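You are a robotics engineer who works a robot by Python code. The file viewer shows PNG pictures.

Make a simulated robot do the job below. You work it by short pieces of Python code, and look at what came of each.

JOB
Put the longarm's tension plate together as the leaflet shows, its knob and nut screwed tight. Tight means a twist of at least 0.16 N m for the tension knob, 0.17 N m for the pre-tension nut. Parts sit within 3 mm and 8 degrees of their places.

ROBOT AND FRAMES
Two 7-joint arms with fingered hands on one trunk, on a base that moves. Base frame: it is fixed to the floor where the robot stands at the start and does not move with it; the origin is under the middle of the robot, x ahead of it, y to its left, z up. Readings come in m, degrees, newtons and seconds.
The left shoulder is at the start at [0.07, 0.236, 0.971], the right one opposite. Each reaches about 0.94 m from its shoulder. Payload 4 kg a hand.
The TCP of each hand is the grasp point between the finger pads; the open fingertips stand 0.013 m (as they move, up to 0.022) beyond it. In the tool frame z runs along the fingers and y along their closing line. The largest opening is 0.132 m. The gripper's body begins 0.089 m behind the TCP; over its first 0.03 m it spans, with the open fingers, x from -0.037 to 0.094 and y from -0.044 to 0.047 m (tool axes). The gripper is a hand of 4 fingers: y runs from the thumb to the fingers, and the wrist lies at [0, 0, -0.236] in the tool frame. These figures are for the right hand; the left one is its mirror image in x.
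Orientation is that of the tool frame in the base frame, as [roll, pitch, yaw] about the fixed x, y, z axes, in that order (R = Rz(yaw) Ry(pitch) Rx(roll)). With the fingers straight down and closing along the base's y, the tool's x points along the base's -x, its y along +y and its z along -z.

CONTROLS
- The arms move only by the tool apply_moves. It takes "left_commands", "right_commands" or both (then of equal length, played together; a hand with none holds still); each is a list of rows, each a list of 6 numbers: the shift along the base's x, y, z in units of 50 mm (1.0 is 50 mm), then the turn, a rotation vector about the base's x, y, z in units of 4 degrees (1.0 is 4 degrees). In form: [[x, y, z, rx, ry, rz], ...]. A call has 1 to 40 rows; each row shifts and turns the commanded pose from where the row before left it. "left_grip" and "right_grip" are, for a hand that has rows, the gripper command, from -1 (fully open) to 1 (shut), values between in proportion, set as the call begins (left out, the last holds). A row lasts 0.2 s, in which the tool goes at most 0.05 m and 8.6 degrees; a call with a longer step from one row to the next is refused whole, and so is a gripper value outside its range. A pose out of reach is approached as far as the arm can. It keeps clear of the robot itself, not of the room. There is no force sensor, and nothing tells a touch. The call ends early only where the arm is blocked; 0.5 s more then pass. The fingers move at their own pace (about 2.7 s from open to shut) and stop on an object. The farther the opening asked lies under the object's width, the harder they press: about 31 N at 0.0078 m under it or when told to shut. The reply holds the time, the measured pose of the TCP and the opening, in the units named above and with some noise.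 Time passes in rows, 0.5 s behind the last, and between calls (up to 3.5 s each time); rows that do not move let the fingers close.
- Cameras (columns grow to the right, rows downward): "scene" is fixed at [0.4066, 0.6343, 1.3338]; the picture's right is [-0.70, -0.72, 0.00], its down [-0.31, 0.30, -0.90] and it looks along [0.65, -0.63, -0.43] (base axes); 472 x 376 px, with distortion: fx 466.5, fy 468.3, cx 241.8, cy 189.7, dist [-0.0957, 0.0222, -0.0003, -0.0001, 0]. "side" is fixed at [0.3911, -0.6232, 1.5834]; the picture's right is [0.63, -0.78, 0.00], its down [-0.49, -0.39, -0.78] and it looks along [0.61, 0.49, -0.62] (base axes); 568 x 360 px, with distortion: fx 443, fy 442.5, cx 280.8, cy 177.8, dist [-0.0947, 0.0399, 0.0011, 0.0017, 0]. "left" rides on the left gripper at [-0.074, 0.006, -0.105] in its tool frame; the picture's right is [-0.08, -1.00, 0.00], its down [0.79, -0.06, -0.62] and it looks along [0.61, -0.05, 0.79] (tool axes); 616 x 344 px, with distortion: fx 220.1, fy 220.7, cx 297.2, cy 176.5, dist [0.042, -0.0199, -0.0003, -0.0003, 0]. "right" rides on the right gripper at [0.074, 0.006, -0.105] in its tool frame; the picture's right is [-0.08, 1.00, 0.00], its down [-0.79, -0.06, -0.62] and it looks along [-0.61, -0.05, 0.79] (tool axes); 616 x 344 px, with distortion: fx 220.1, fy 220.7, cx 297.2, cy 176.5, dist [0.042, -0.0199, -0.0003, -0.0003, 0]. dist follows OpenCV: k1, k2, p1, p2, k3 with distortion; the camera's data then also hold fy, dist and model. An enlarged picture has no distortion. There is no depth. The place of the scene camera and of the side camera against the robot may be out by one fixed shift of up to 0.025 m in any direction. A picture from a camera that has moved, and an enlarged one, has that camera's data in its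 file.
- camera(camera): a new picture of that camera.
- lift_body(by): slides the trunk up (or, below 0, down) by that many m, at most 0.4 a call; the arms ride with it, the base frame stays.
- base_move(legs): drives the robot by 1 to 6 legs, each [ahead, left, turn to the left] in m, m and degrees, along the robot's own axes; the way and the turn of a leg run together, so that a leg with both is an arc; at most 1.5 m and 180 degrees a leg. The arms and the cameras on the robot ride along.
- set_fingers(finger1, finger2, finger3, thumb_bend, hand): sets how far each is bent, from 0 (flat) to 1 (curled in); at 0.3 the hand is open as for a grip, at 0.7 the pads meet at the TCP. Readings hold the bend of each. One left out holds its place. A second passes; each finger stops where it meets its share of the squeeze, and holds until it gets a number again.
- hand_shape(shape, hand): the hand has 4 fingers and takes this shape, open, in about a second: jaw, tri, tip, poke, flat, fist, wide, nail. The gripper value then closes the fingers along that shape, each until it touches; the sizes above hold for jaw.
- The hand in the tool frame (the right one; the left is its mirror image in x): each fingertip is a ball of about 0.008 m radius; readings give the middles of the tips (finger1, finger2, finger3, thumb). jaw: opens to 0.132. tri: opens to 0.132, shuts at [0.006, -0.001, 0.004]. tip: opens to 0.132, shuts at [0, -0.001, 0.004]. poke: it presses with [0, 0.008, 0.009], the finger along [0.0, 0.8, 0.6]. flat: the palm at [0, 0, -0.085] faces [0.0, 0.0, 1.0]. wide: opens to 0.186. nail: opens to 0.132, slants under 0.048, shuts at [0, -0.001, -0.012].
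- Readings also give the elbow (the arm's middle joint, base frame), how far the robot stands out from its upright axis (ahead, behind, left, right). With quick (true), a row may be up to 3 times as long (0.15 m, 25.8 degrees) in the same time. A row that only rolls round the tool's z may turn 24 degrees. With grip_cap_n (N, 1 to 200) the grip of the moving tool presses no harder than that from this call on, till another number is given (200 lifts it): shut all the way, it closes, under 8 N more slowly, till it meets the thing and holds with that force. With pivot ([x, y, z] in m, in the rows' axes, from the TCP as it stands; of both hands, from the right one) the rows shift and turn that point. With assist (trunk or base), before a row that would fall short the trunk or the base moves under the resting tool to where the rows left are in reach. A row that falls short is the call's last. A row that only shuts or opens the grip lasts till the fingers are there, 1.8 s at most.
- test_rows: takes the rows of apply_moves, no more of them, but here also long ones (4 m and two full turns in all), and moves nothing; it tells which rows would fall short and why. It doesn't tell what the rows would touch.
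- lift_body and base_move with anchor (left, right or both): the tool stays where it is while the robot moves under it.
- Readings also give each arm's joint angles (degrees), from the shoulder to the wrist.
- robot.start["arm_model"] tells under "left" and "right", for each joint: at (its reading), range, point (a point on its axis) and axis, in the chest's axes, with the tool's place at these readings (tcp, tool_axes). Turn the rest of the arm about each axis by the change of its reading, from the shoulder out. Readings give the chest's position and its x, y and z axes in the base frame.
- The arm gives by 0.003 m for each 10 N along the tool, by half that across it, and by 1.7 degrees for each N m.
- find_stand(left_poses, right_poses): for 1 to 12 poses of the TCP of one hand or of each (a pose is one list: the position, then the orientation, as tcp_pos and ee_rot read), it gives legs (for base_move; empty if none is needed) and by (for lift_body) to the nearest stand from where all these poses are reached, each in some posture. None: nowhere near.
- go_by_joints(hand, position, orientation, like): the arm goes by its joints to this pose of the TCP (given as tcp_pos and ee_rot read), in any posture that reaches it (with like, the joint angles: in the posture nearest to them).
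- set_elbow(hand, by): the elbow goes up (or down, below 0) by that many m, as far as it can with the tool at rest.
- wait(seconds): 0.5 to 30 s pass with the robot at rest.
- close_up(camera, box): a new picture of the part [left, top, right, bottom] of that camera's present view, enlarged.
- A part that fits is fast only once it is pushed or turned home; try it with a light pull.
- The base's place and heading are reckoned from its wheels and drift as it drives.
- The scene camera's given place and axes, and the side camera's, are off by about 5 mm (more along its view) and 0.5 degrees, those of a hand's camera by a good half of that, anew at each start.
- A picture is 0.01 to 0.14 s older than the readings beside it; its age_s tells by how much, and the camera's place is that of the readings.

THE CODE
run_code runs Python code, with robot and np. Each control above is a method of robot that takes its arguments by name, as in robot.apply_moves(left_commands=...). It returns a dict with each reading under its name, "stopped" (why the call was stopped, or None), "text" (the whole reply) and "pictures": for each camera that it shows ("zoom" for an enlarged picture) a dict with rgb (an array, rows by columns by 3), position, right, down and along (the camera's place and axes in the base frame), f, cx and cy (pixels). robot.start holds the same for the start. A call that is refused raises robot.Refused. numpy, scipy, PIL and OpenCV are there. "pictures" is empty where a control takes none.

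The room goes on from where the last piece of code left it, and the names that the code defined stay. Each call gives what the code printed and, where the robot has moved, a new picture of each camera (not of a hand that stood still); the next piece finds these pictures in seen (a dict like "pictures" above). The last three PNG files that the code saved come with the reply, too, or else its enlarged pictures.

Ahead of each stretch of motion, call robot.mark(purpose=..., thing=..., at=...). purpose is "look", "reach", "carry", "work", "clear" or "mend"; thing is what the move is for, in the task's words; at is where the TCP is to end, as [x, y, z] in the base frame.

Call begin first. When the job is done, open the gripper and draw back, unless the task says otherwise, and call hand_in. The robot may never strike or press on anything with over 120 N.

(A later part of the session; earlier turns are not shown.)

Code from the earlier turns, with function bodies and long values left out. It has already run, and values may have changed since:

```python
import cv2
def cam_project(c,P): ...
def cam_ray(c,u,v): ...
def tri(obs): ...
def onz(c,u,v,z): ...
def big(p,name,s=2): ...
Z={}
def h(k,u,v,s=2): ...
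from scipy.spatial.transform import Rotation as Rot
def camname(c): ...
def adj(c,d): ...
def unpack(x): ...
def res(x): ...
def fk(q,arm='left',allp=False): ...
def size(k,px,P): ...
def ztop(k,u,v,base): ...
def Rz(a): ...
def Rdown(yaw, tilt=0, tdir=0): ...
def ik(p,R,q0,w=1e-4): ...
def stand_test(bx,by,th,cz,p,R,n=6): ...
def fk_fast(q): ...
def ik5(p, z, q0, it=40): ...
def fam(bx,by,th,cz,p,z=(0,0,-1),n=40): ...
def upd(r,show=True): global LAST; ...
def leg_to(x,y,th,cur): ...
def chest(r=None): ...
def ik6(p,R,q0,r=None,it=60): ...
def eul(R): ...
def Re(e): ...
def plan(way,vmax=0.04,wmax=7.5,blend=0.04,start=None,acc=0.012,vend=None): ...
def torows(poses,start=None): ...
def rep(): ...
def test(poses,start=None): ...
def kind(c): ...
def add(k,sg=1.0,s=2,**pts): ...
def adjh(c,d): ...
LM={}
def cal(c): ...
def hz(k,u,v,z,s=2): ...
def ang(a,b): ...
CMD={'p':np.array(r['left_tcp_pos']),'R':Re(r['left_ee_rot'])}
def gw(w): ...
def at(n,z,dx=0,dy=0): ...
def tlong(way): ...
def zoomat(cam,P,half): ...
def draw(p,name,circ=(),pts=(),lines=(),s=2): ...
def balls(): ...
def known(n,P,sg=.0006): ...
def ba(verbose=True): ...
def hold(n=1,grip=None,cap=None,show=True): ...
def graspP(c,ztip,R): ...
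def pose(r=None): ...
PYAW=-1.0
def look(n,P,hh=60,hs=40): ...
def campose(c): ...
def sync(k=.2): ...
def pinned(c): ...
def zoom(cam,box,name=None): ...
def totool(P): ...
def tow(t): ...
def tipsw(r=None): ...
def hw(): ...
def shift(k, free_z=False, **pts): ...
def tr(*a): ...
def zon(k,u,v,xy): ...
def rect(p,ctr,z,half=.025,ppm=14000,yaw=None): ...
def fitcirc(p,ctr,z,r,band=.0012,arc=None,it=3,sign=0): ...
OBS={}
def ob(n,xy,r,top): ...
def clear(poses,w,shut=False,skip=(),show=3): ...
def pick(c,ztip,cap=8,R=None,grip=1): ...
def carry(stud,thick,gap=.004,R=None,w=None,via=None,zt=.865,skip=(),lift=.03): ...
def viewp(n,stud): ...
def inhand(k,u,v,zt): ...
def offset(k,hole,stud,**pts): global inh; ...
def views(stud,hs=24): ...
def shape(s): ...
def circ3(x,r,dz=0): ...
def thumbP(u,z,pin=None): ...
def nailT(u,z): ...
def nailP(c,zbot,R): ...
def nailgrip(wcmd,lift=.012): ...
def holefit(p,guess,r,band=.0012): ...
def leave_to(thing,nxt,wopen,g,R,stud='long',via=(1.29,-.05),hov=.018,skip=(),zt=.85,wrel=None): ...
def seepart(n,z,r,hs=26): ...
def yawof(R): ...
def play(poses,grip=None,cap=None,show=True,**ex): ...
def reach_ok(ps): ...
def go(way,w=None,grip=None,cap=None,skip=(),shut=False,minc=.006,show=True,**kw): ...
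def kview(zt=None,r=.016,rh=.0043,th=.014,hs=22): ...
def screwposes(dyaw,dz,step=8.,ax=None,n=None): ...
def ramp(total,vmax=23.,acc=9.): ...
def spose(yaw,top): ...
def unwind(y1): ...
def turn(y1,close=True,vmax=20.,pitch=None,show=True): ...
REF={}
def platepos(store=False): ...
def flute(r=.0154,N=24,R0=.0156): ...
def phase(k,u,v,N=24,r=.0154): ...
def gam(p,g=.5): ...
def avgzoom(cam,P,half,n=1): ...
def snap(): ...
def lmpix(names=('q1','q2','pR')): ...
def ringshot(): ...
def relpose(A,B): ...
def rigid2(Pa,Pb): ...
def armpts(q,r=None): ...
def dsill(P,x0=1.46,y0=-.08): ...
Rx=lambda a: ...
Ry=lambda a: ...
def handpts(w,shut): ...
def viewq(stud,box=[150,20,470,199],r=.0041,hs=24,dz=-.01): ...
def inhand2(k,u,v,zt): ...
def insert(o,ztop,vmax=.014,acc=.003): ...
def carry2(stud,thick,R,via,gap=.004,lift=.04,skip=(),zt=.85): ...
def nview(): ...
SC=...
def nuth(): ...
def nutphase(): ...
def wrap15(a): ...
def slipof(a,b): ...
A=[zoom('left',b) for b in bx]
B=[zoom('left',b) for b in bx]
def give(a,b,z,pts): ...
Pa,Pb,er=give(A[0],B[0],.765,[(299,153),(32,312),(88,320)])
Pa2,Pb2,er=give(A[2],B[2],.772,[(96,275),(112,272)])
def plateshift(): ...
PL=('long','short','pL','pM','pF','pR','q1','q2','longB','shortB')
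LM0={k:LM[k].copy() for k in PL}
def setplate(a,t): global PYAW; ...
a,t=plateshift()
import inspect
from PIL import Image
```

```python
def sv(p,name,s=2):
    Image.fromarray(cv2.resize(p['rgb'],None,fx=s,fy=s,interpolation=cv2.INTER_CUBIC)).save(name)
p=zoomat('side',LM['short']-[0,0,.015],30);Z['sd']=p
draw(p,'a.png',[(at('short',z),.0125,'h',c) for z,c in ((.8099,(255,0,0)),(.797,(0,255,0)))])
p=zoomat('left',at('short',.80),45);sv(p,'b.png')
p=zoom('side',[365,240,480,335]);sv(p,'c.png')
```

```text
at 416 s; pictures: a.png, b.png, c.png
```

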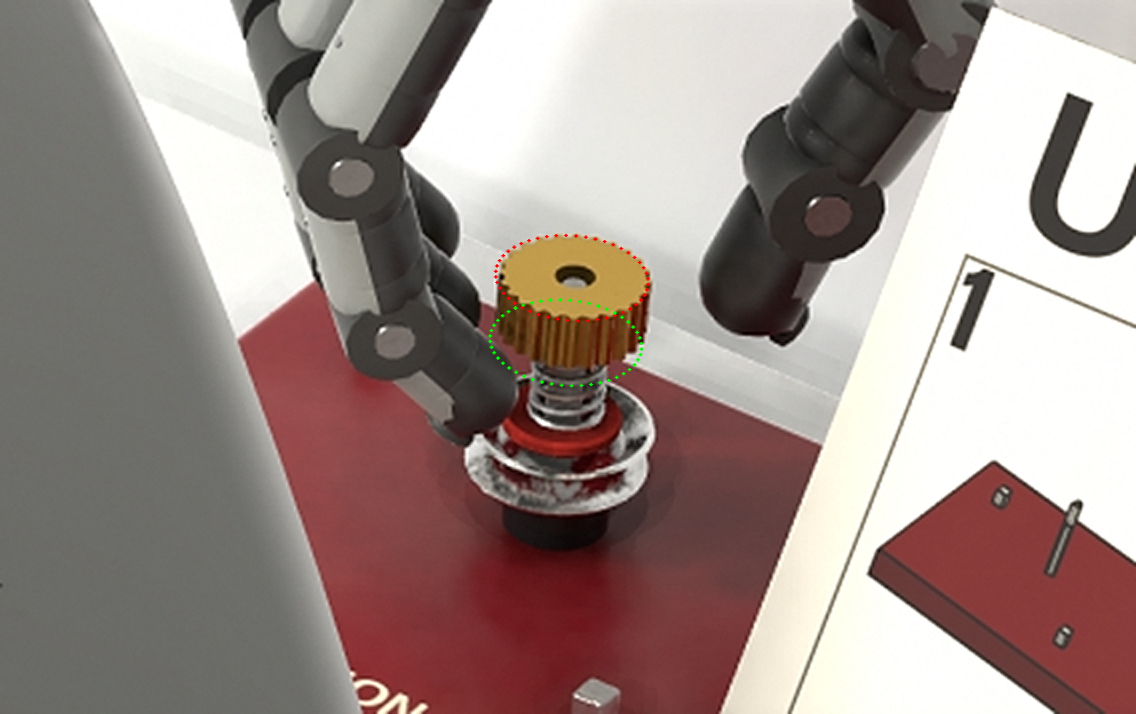

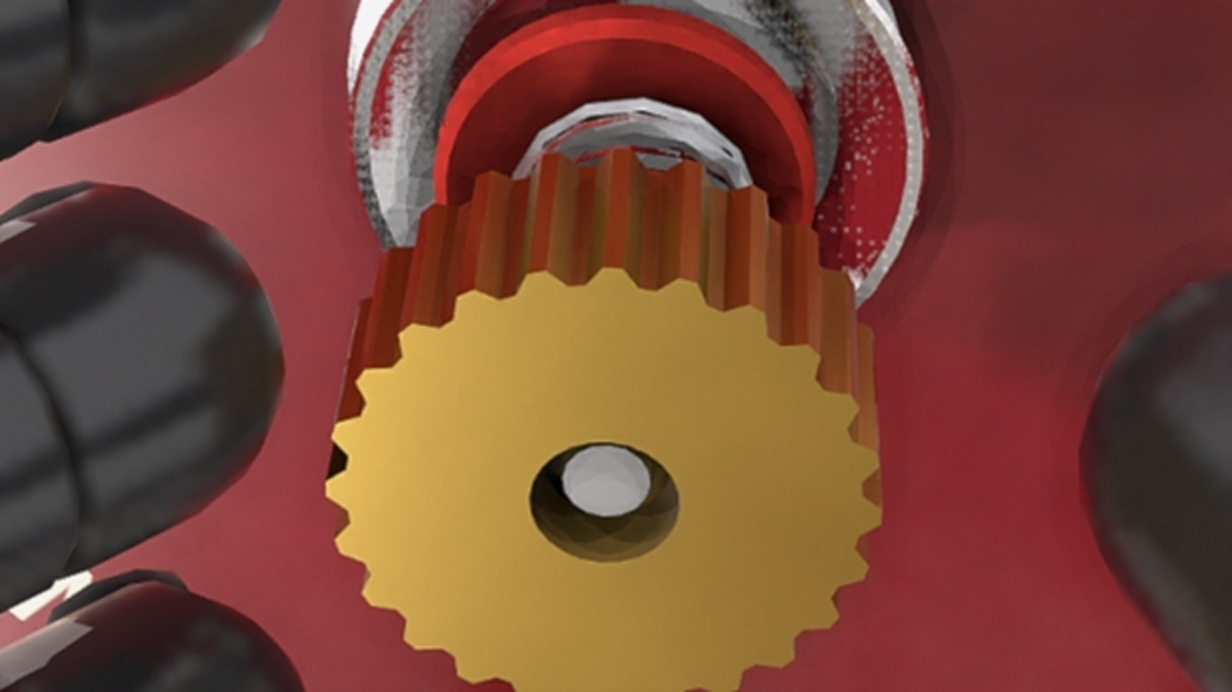

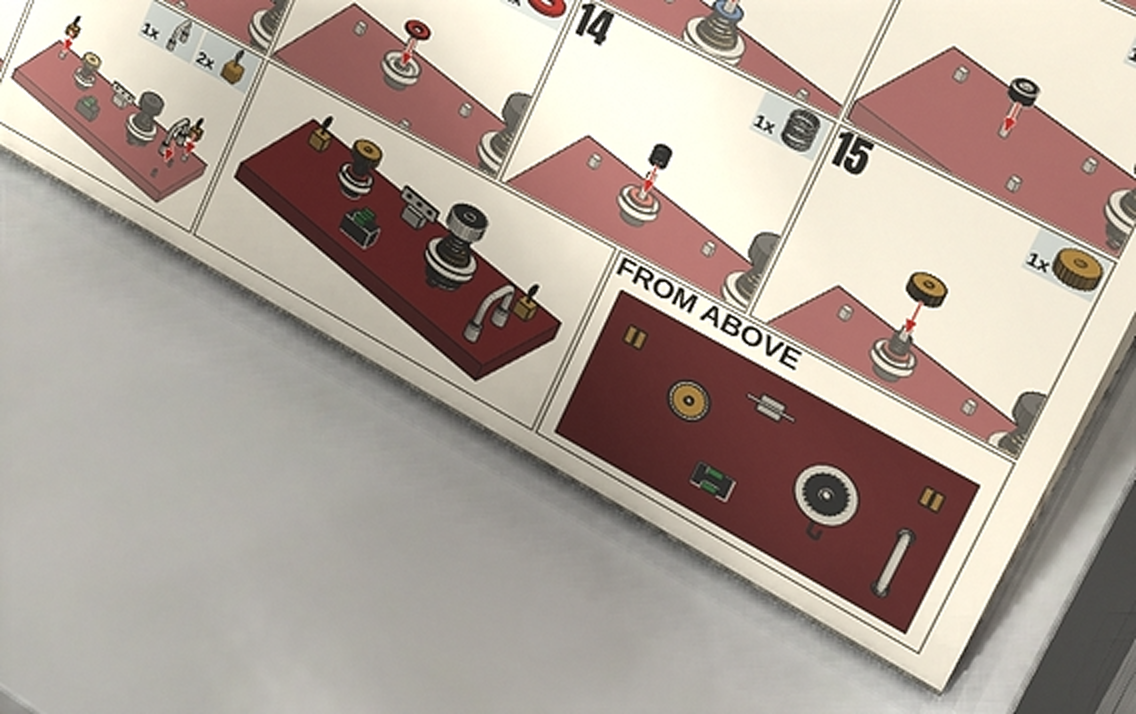

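```python
p=zoom('side',[385,252,425,277]);sv(p,'a.png')
p=zoom('side',[420,272,468,308]);sv(p,'b.png')
p=zoomat('side',LM['short']-[0,0,.012],14);Z['sd2']=p
draw(p,'c.png',[(at('short',z),.0125,'h',c) for z,c in ((.8099,(255,0,0)),(.7999,(0,255,0)))]+[(at('short',.7965),.006,'h',(0,0,255))])
```

```text
at 416 s; pictures: a.png, b.png, c.png
```

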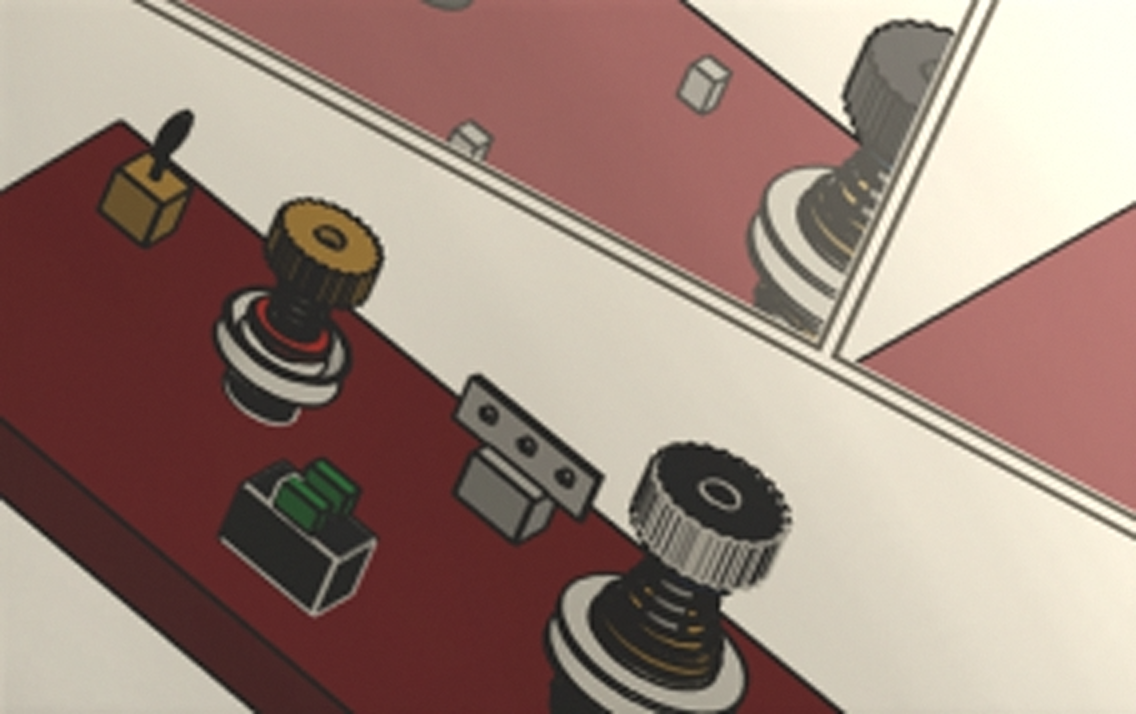

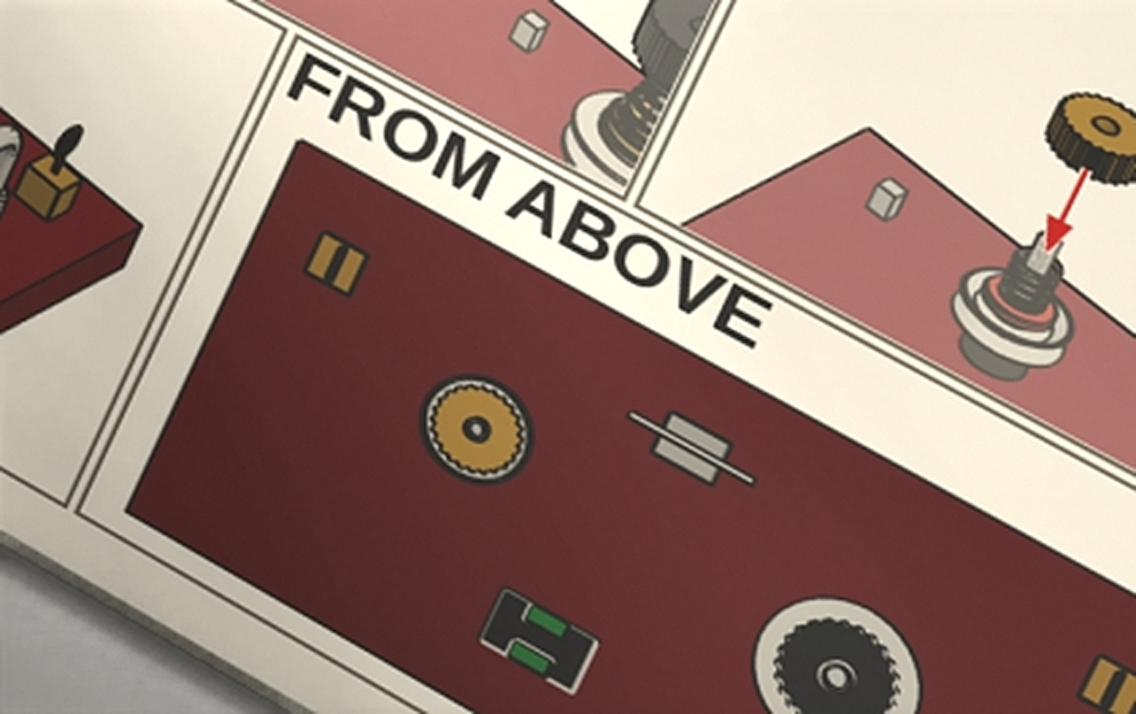

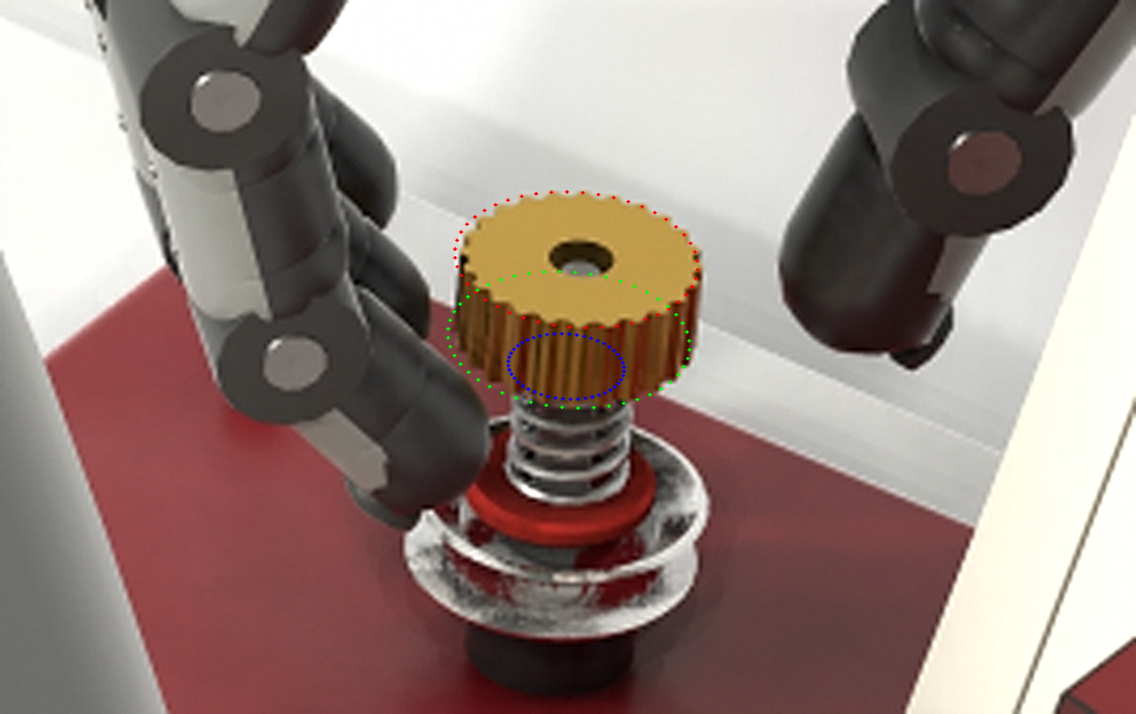

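```python
AX=LM['short'].copy()
SC.update(ax=np.array([1.3972,-0.0345]),wc=.016,cap=12,top=.8108)
robot.mark(purpose='work',thing='pre-tension nut',at=[1.397,-0.034,0.81])
unwind(315);rep()
nview();print(nuth(), nutphase())
```

```text
t 419.8 tcp [ 1.3969 -0.0342  0.807 ] err mm [-0.2  1.2 -3.3] rot err [-0.1  0.1  0. ] w 0.0353 q [-28.0, 108.0, -4.0, 49.0, -74.0, 34.0, 151.0] elbow [ 1.1  -0.06  1.16] chest z 1.0823
  tips [[-0.0226, 0.0261, 0.0053], [0.0001, 0.0261, 0.0055], [0.0229, 0.0259, 0.0053], [0.0005, -0.028, 0.004]]
(344.83, 476.8, 902) (-5.66, array([626.3, 362.9]))
at 420 s; pictures: scene, left, side, a.png, b.png
```

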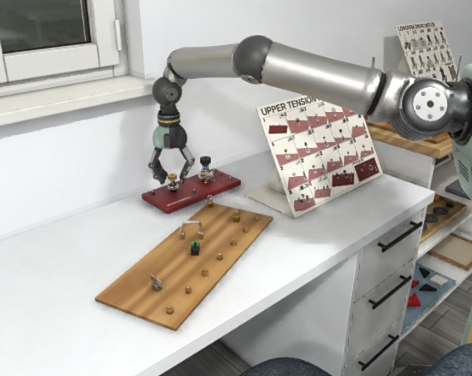

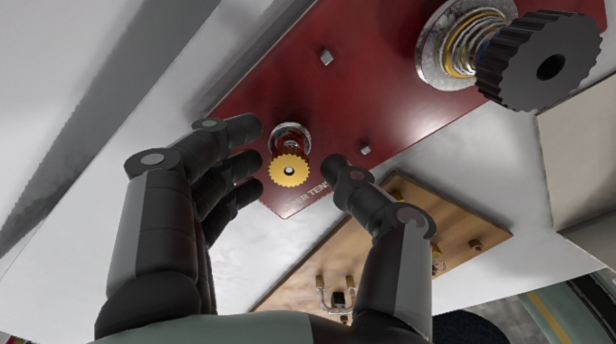

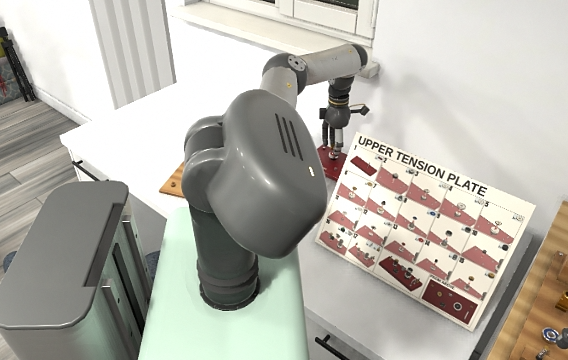

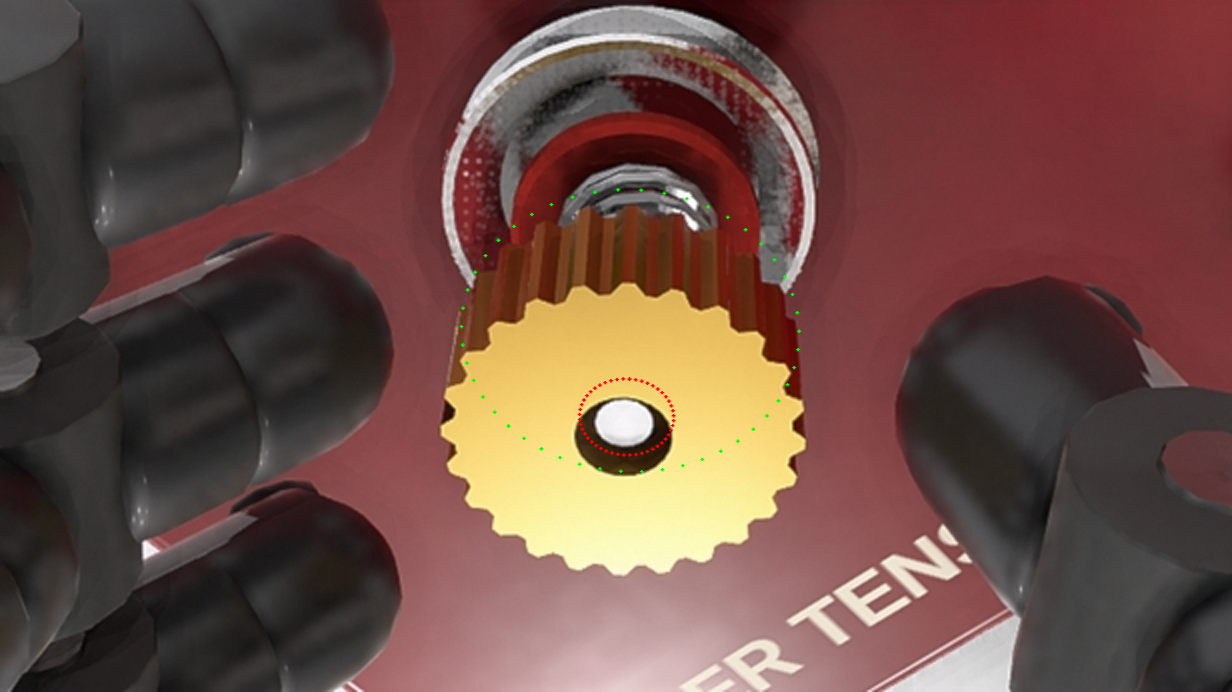

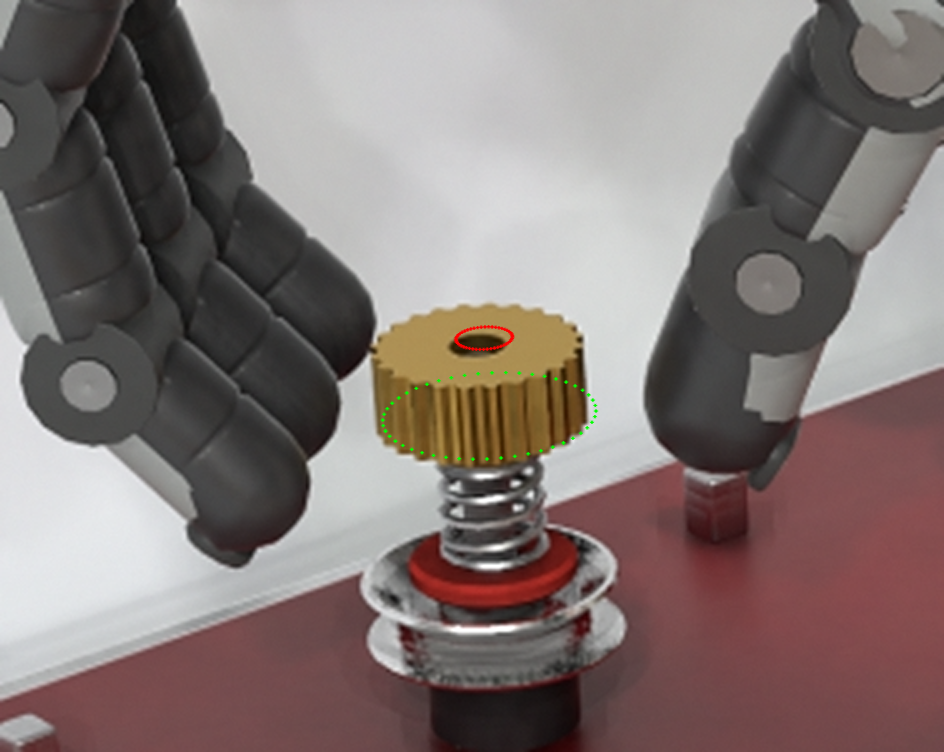

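```python
h0=nuth()
def turn(y1,close=True,vmax=20.,pitch=None,show=True):
    y0=SC['yaw'];dz=(SC['pitch'] if pitch is None else pitch)*(y1-y0)/360;ps=[spose(y0,SC['top'])]*2 if close else []
    ps+=[spose(y0+(y1-y0)*t,SC['top']+dz*t) for t in ramp(y1-y0,vmax,7)]
    assert reach_ok(ps);play(ps,grip=gw(SC['wc']),cap=SC['cap'],show=show);SC['yaw']=y1;SC['top']+=dz
SC['top']=.8125
turn(-45)
nview();print(h0,nuth(),nutphase());a_,t_=plateshift()
```

```text
t 424.9 tcp [ 1.3953 -0.0348  0.8089] err mm [-1.8  0.6 -2.1] rot err [ 0.2  0.2 -0. ] w 0.0167 q [-52.0, 132.0, -66.0, 61.0, 51.0, 46.0, -116.0] elbow [ 1.13 -0.18  1.2 ] chest z 1.0821
  tips [[-0.0219, 0.0153, 0.0044], [0.0004, 0.0195, 0.0059], [0.0235, 0.0145, 0.0046], [0.0004, -0.0187, 0.0043]]
(344.83, 476.8, 902) (345.26, 476.7, 861) (-6.5, array([629.5, 367.4]))
moved mm [[-5.38, 0.87], [-1.41, -0.34]] angle 1.02
at 425 s; pictures: scene, left, side, a.png, b.png
```

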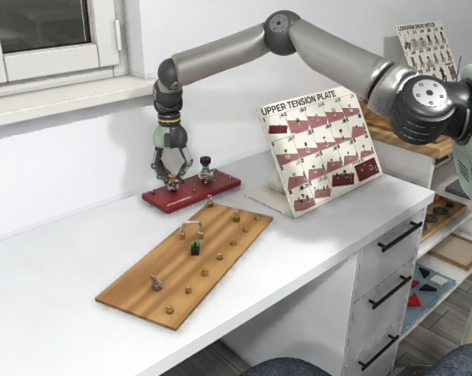

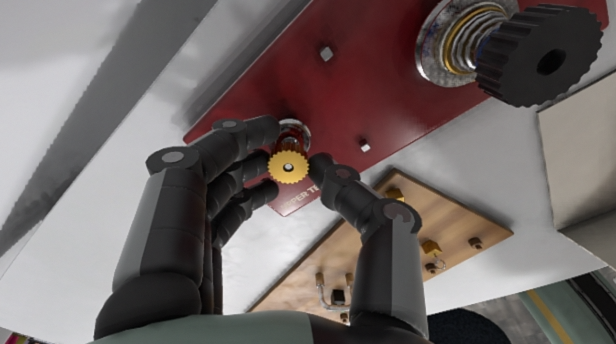

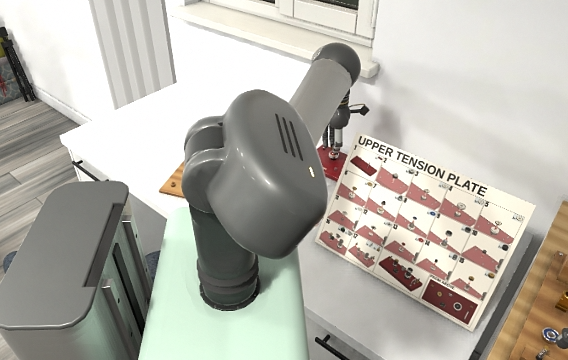

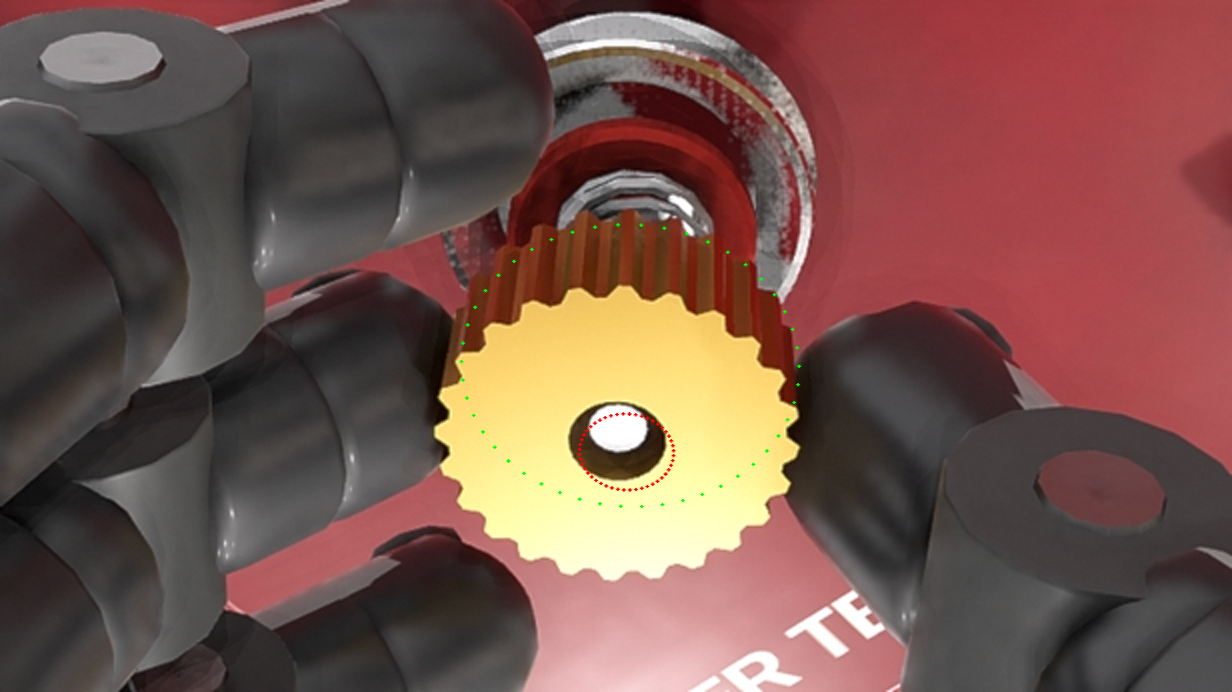

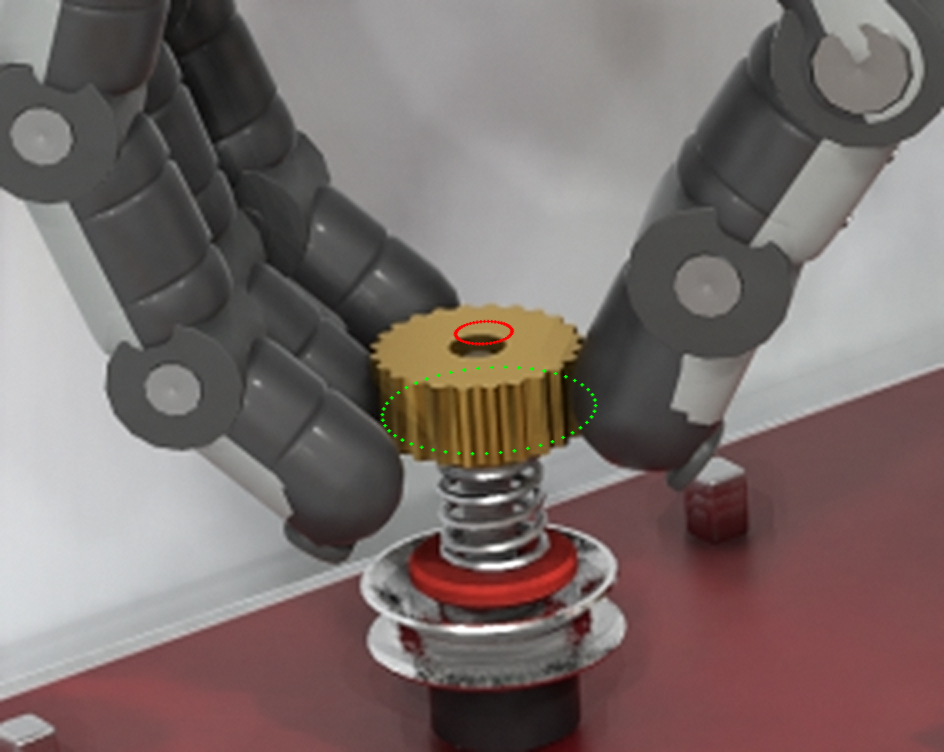

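```python
def tiles(PTS,half=26,n=2):
    c=cal(robot.camera(camera='left')['pictures']['left']);out=[]
    for P in PTS:
        u,v=cam_project(c,np.array(P))[0]
        if not(half<u<616-half and 16<v<344-16):continue
        out.append((np.array(P),[int(u-half),int(v-half*344/616),int(u+half),int(v+half*344/616)+1]))
    return out
def shots(T,n=2):
    out=[]
    for P,b in T:
        ps=[zoom('left',b) for k in range(n)];out.append((ps[0],np.mean([cv2.cvtColor(p['rgb'],cv2.COLOR_RGB2GRAY).astype(np.float32) for p in ps],0)))
    return out
def motion(T,A,B):
    J=[];r=[];tcp=CMD['p']
    for (P,b),(pa,ga),(pb,gb) in zip(T,A,B):
        H,W=ga.shape;h=70;t=cv2.GaussianBlur(ga,(0,0),1.2)[H//2-h:H//2+h,W//2-h:W//2+h]
        m=cv2.matchTemplate(cv2.GaussianBlur(gb,(0,0),1.2),t,cv2.TM_CCOEFF_NORMED);y,x=np.unravel_index(m.argmax(),m.shape)
        if m.max()<.9 or y in(0,m.shape[0]-1) or x in (0,m.shape[1]-1):print('skip',P,m.max());continue
        dx=.5*(m[y,x-1]-m[y,x+1])/(m[y,x-1]-2*m[y,x]+m[y,x+1]);dy=.5*(m[y-1,x]-m[y+1,x])/(m[y-1,x]-2*m[y,x]+m[y+1,x])
        d=np.array([x+dx-(W//2-h),y+dy-(H//2-h)]);c=cal(pa);u0=cam_project(c,P)[0];Jk=[]
        for k in range(6):
            e=np.zeros(6);e[k]=1e-3 if k<3 else np.radians(1)
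            Q=tcp+Rot.from_rotvec(-e[3:]*.1).as_matrix()@(P-tcp-e[:3]*.1);Jk.append((cam_project(c,Q)[0]-u0)*10)
        J.append(np.array(Jk).T);r.append(d)
    J=np.vstack(J);r=np.concatenate(r);s=np.linalg.lstsq(J,r,rcond=None)[0];res=r-J@s
    sd=np.sqrt(np.diag(np.linalg.inv(J.T@J))*max(res@res/max(len(r)-6,1),.01))
    print('hand moved mm/deg',s.round(2),'+-',sd.round(2),'res',res.round(1));return s
SC.update(wc=.011,cap=31)
hold(1,grip=gw(SC['wc']),cap=31,show=False)
turn(-75,close=False,vmax=8)
nview();print(nuth(),nutphase());a_,t_=plateshift()
PTS=[LM['pM'],LM['pF'],at('long',.8343),LM['eye1']-[0,0,.02],LM['eye2']-[0,0,.02],LM['u1'],LM['u2'],at('short',.8099),LM['q2'],LM['pR'],np.array([1.1363,-0.105,.763]),np.array([1.2027,-0.0743,.763])]
TT=tiles(PTS);SA=shots(TT)
Image.fromarray(np.vstack([np.hstack([cv2.resize(SA[min(i*3+j,len(SA)-1)][0]['rgb'],None,fx=.6,fy=.6) for j in range(3)]) for i in range(4)])).save('c.png');print([t[0] for t in TT])
```

```text
t 427.5 tcp [ 1.3951 -0.0372  0.8096] err mm [-1.6 -1.9 -1.3] rot err [-0.  -0.2 -0.3] w 0.0147 q [-56.0, 132.0, -69.0, 59.0, 58.0, 43.0, -142.0] elbow [ 1.13 -0.18  1.19] chest z 1.0828
  tips [[-0.0228, 0.0076, 0.002], [-0.0004, 0.0193, 0.0068], [0.0235, 0.0072, 0.0025], [-0.0005, -0.016, 0.0037]]
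(345.57, 475.0, 173) (-6.73, array([639.4, 376.1]))
moved mm [[-5.32, 0.87], [-1.41, -0.34]] angle 1.01
[array([ 1.4225928 , -0.08507679,  0.76965463]), array([ 1.35087588, -0.07093992,  0.7696674 ]), array([ 1.2698639 , -0.06357676,  0.75900515]), array([ 1.16199635, -0.05972106,  0.75913251]), array([1.18929893, 0.0909317 , 0.76717892]), array([1.16008227, 0.05801058, 0.76787557]), array([ 1.39698037, -0.0331247 ,  0.8099    ]), array([ 1.2027, -0.0743,  0.763 ])]
at 427 s; pictures: scene, left, side, a.png, b.png, c.png
```

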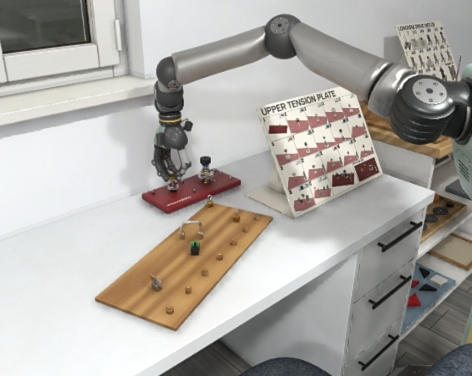

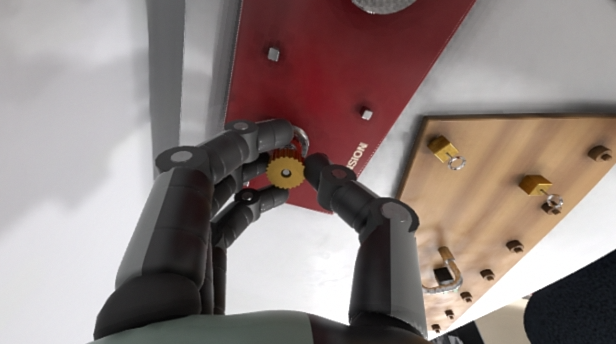

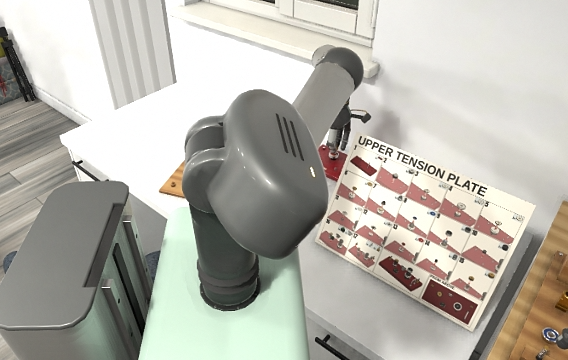

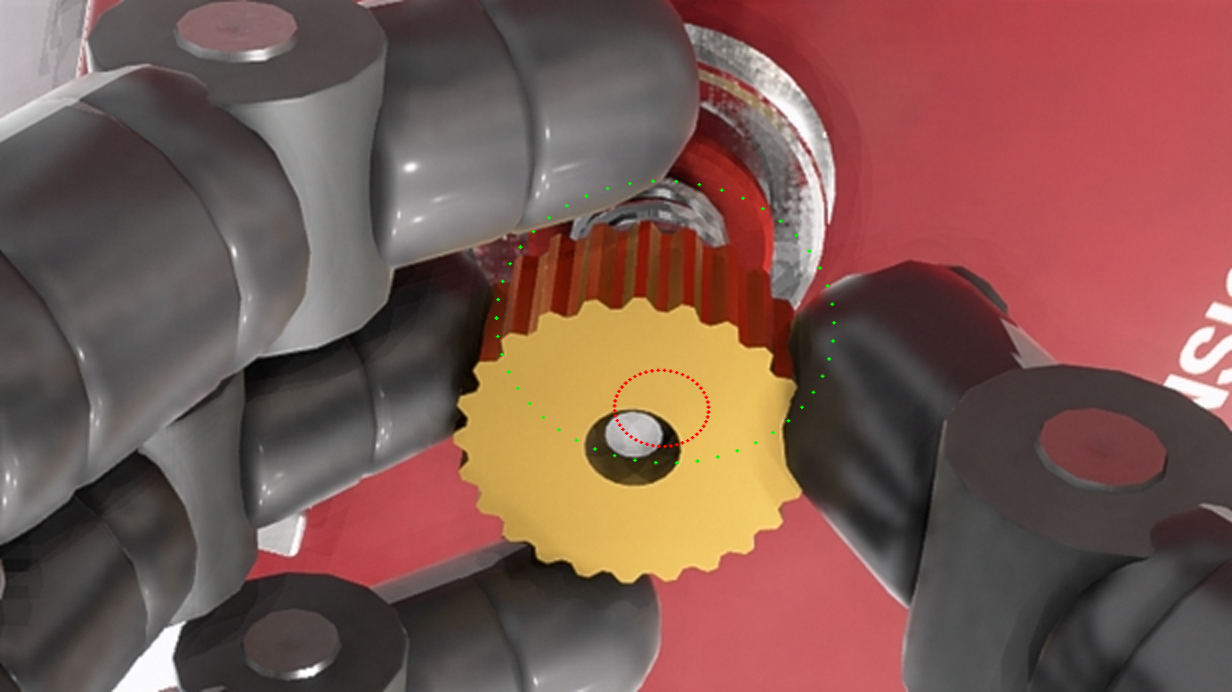

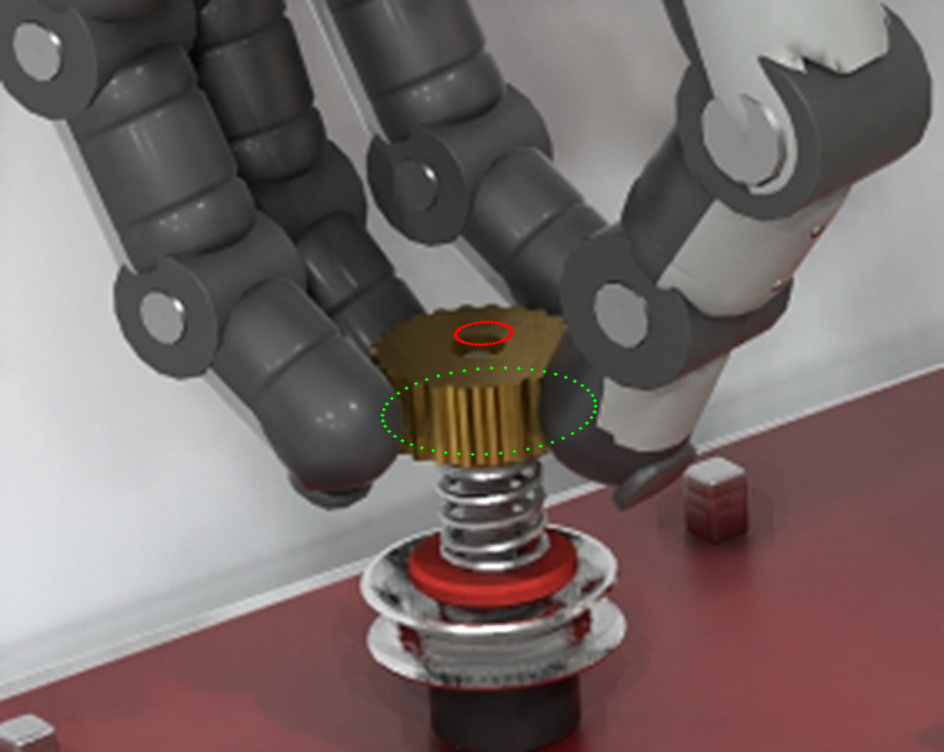

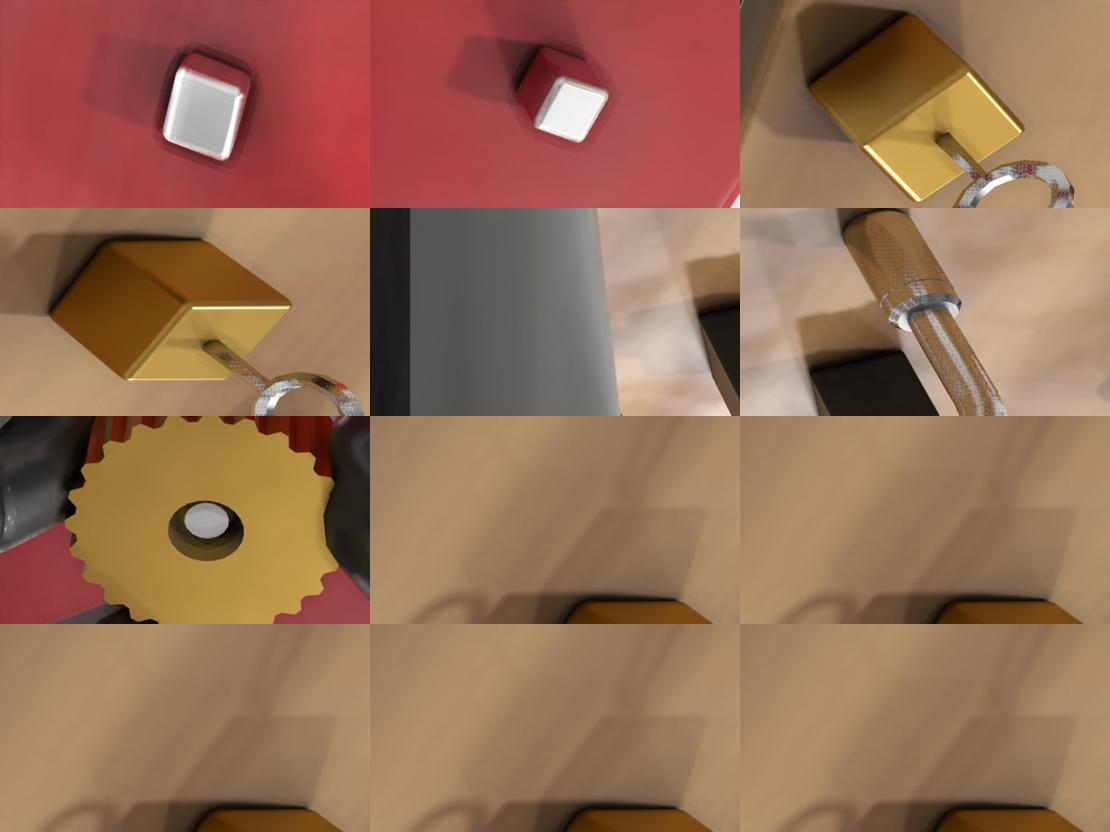

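```python
c=cal(robot.camera(camera='left')['pictures']['left'])
PTS=[LM['pM'],LM['pF'],onz(c,447,150,.764),onz(c,538,183,.764),LM['u2'],at('short',.8099),onz(c,589,153,.762),onz(c,515,246,.762),onz(c,488,274,.762),onz(c,425,118,.7505),onz(c,360,150,.7614)]
TT=tiles(PTS);SA=shots(TT);SA2=shots(TT);motion(TT,SA,SA2)
ph0=nutphase()
hold(1,grip=gw(.036),cap=12)
SB=shots(TT);s_=motion(TT,SA,SB);print(ph0,nutphase())
nview()
```

```text
hand moved mm/deg [-0.  0. -0. -0. -0.  0.] +- [0.   0.01 0.01 0.   0.   0.  ] res [ 0. -0.  0.  0. -0. -0.  0.  0.  0. -0. -0.  0. -0.  0. -0.  0.  0. -0.  0. -0.  0. -0.]
t 429.1 tcp [ 1.3971 -0.0349  0.8072] err mm [ 0.4  0.4 -3.7] rot err [ 0.1 -0.1 -0.1] w 0.0369 q [-56.0, 132.0, -69.0, 58.0, 58.0, 43.0, -142.0] elbow [ 1.13 -0.18  1.19] chest z 1.0828
  tips [[-0.0234, 0.0245, 0.0046], [0.0, 0.0262, 0.0049], [0.0228, 0.0251, 0.0055], [0.0006, -0.0278, 0.0038]]
hand moved mm/deg [-0.01  2.49 -0.54  0.17  0.05  0.23] +- [0.02 0.03 0.06 0.02 0.01 0.01] res [-0.4 -0.1  0.   0.3  1.1 -0.5  0.6  0.   0.6 -0.6 -0.   0.1 -0.9  1.1 -0.1  0.2  0.1 -0.1 -0.8  0.2  0.1 -0.6]
(-6.74, array([639.5, 376.1])) (-6.17, array([617.9, 381.9]))
at 429 s; pictures: scene, left, side, a.png, b.png
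```

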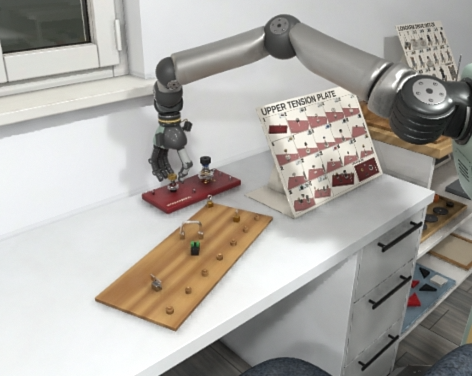

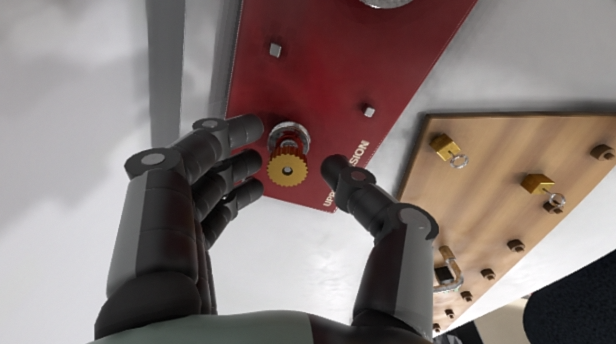

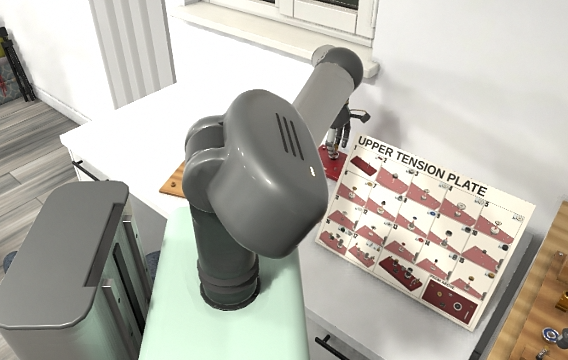

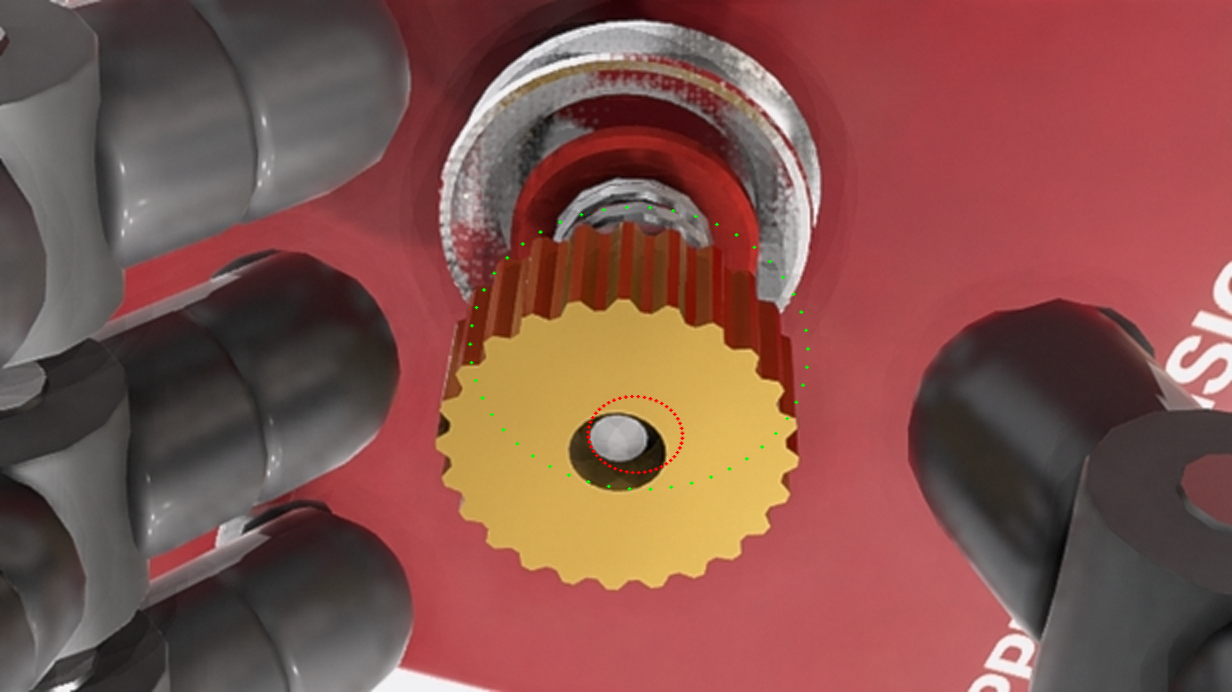

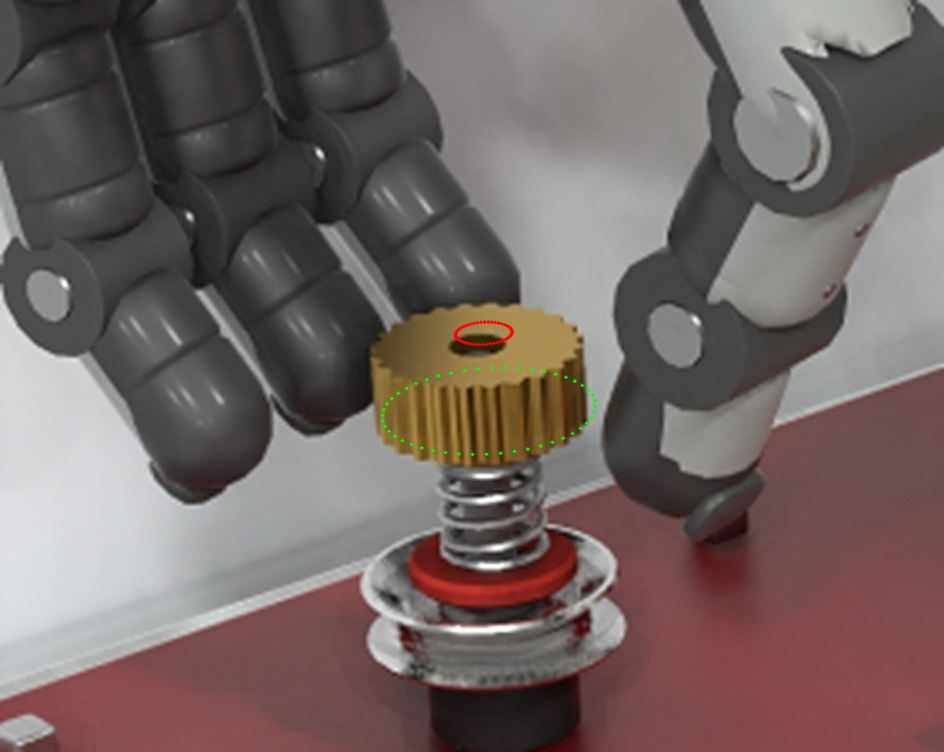

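```python
print({k:v for k,v in OBS.items()})
Z['se']=zoomat('scene',np.array([1.1225,0.1045,.765]),20);sv(Z['se'],'a.png')
Z['gu']=zoomat('scene',np.array([1.0725,0.2447,.765]),20);sv(Z['gu'],'b.png')
p=zoom('side',[314,225,385,272]);sv(p,'c.png')
```

```text
{'eye1': (array([ 1.2698639 , -0.06357676]), 0.009, 0.786), 'eye2': (array([ 1.16199635, -0.05972106]), 0.009, 0.786), 'pL': (array([1.42008796, 0.01859825]), 0.004, 0.77), 'pM': (array([ 1.4225928 , -0.08507679]), 0.004, 0.77), 'pF': (array([ 1.35087588, -0.07093992]), 0.004, 0.77), 'pR': (array([ 1.42004013, -0.20451432]), 0.004, 0.77), 'q1': (array([ 1.38648309, -0.20059713]), 0.003, 0.7725), 'q2': (array([ 1.34263151, -0.20068483]), 0.003, 0.7725), 'long': (array([ 1.38448411, -0.14275145]), 0.004, 0.83), 'short': (array([ 1.39698037, -0.0331247 ]), 0.003, 0.809), 'guide0': (array([1.05443786, 0.24474207]), 0.004, 0.778), 'ubar0': (array([1.16008227, 0.05801058]), 0.006, 0.8), 'guide1': (array([1.06350554, 0.24474842]), 0.008, 0.778), 'ubar1': (array([1.16738644, 0.06624086]), 0.006, 0.8), 'guide2': (array([1.07257323, 0.24475477]), 0.008, 0.778), 'ubar2': (array([1.1746906 , 0.07447114]), 0.006, 0.8), 'guide3': (array([1.08164091, 0.24476112]), 0.008, 0.778), 'ubar3': (array([1.18199476, 0.08270142]), 0.006, 0.8), 'guide4': (array([1.09070859, 0.24476747]), 0.004, 0.778), 'ubar4': (array([1.18929893, 0.0909317 ]), 0.006, 0.8), 'sensor': (array([1.1225, 0.1045]), 0.016, 0.777), 'Lstack': (array([ 1.38448411, -0.14275145]), 0.022, 0.7885), 'hook': (array([ 1.35995625, -0.14606052]), 0.006, 0.773), 'ped_white1': (array([0.99794052, 0.26789795]), 0.007, 0.763), 'ped_white2': (array([1.0884885 , 0.02082622]), 0.007, 0.763), 'ped_brass': (array([1.04327267, 0.14418286]), 0.007, 0.763), 'Lstack2': (array([ 1.38448411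, -0.14275145]), 0.016, 0.8345), 'ped_blue': (array([1.067 , 0.0809]), 0.007, 0.763), 'Sstack': (array([ 1.39698037, -0.0331247 ]), 0.0155, 0.7835), 'ped_dome': (array([1.02182975, 0.20735011]), 0.007, 0.763), 'ped_cup': (array([ 1.11192007, -0.0410927 ]), 0.007, 0.763), 'ped_red': (array([ 1.13627796, -0.10497957]), 0.007, 0.763), 'Sstack2': (array([ 1.39698037, -0.0331247 ]), 0.007, 0.7975)}
at 429 s; pictures: a.png, b.png, c.png
```

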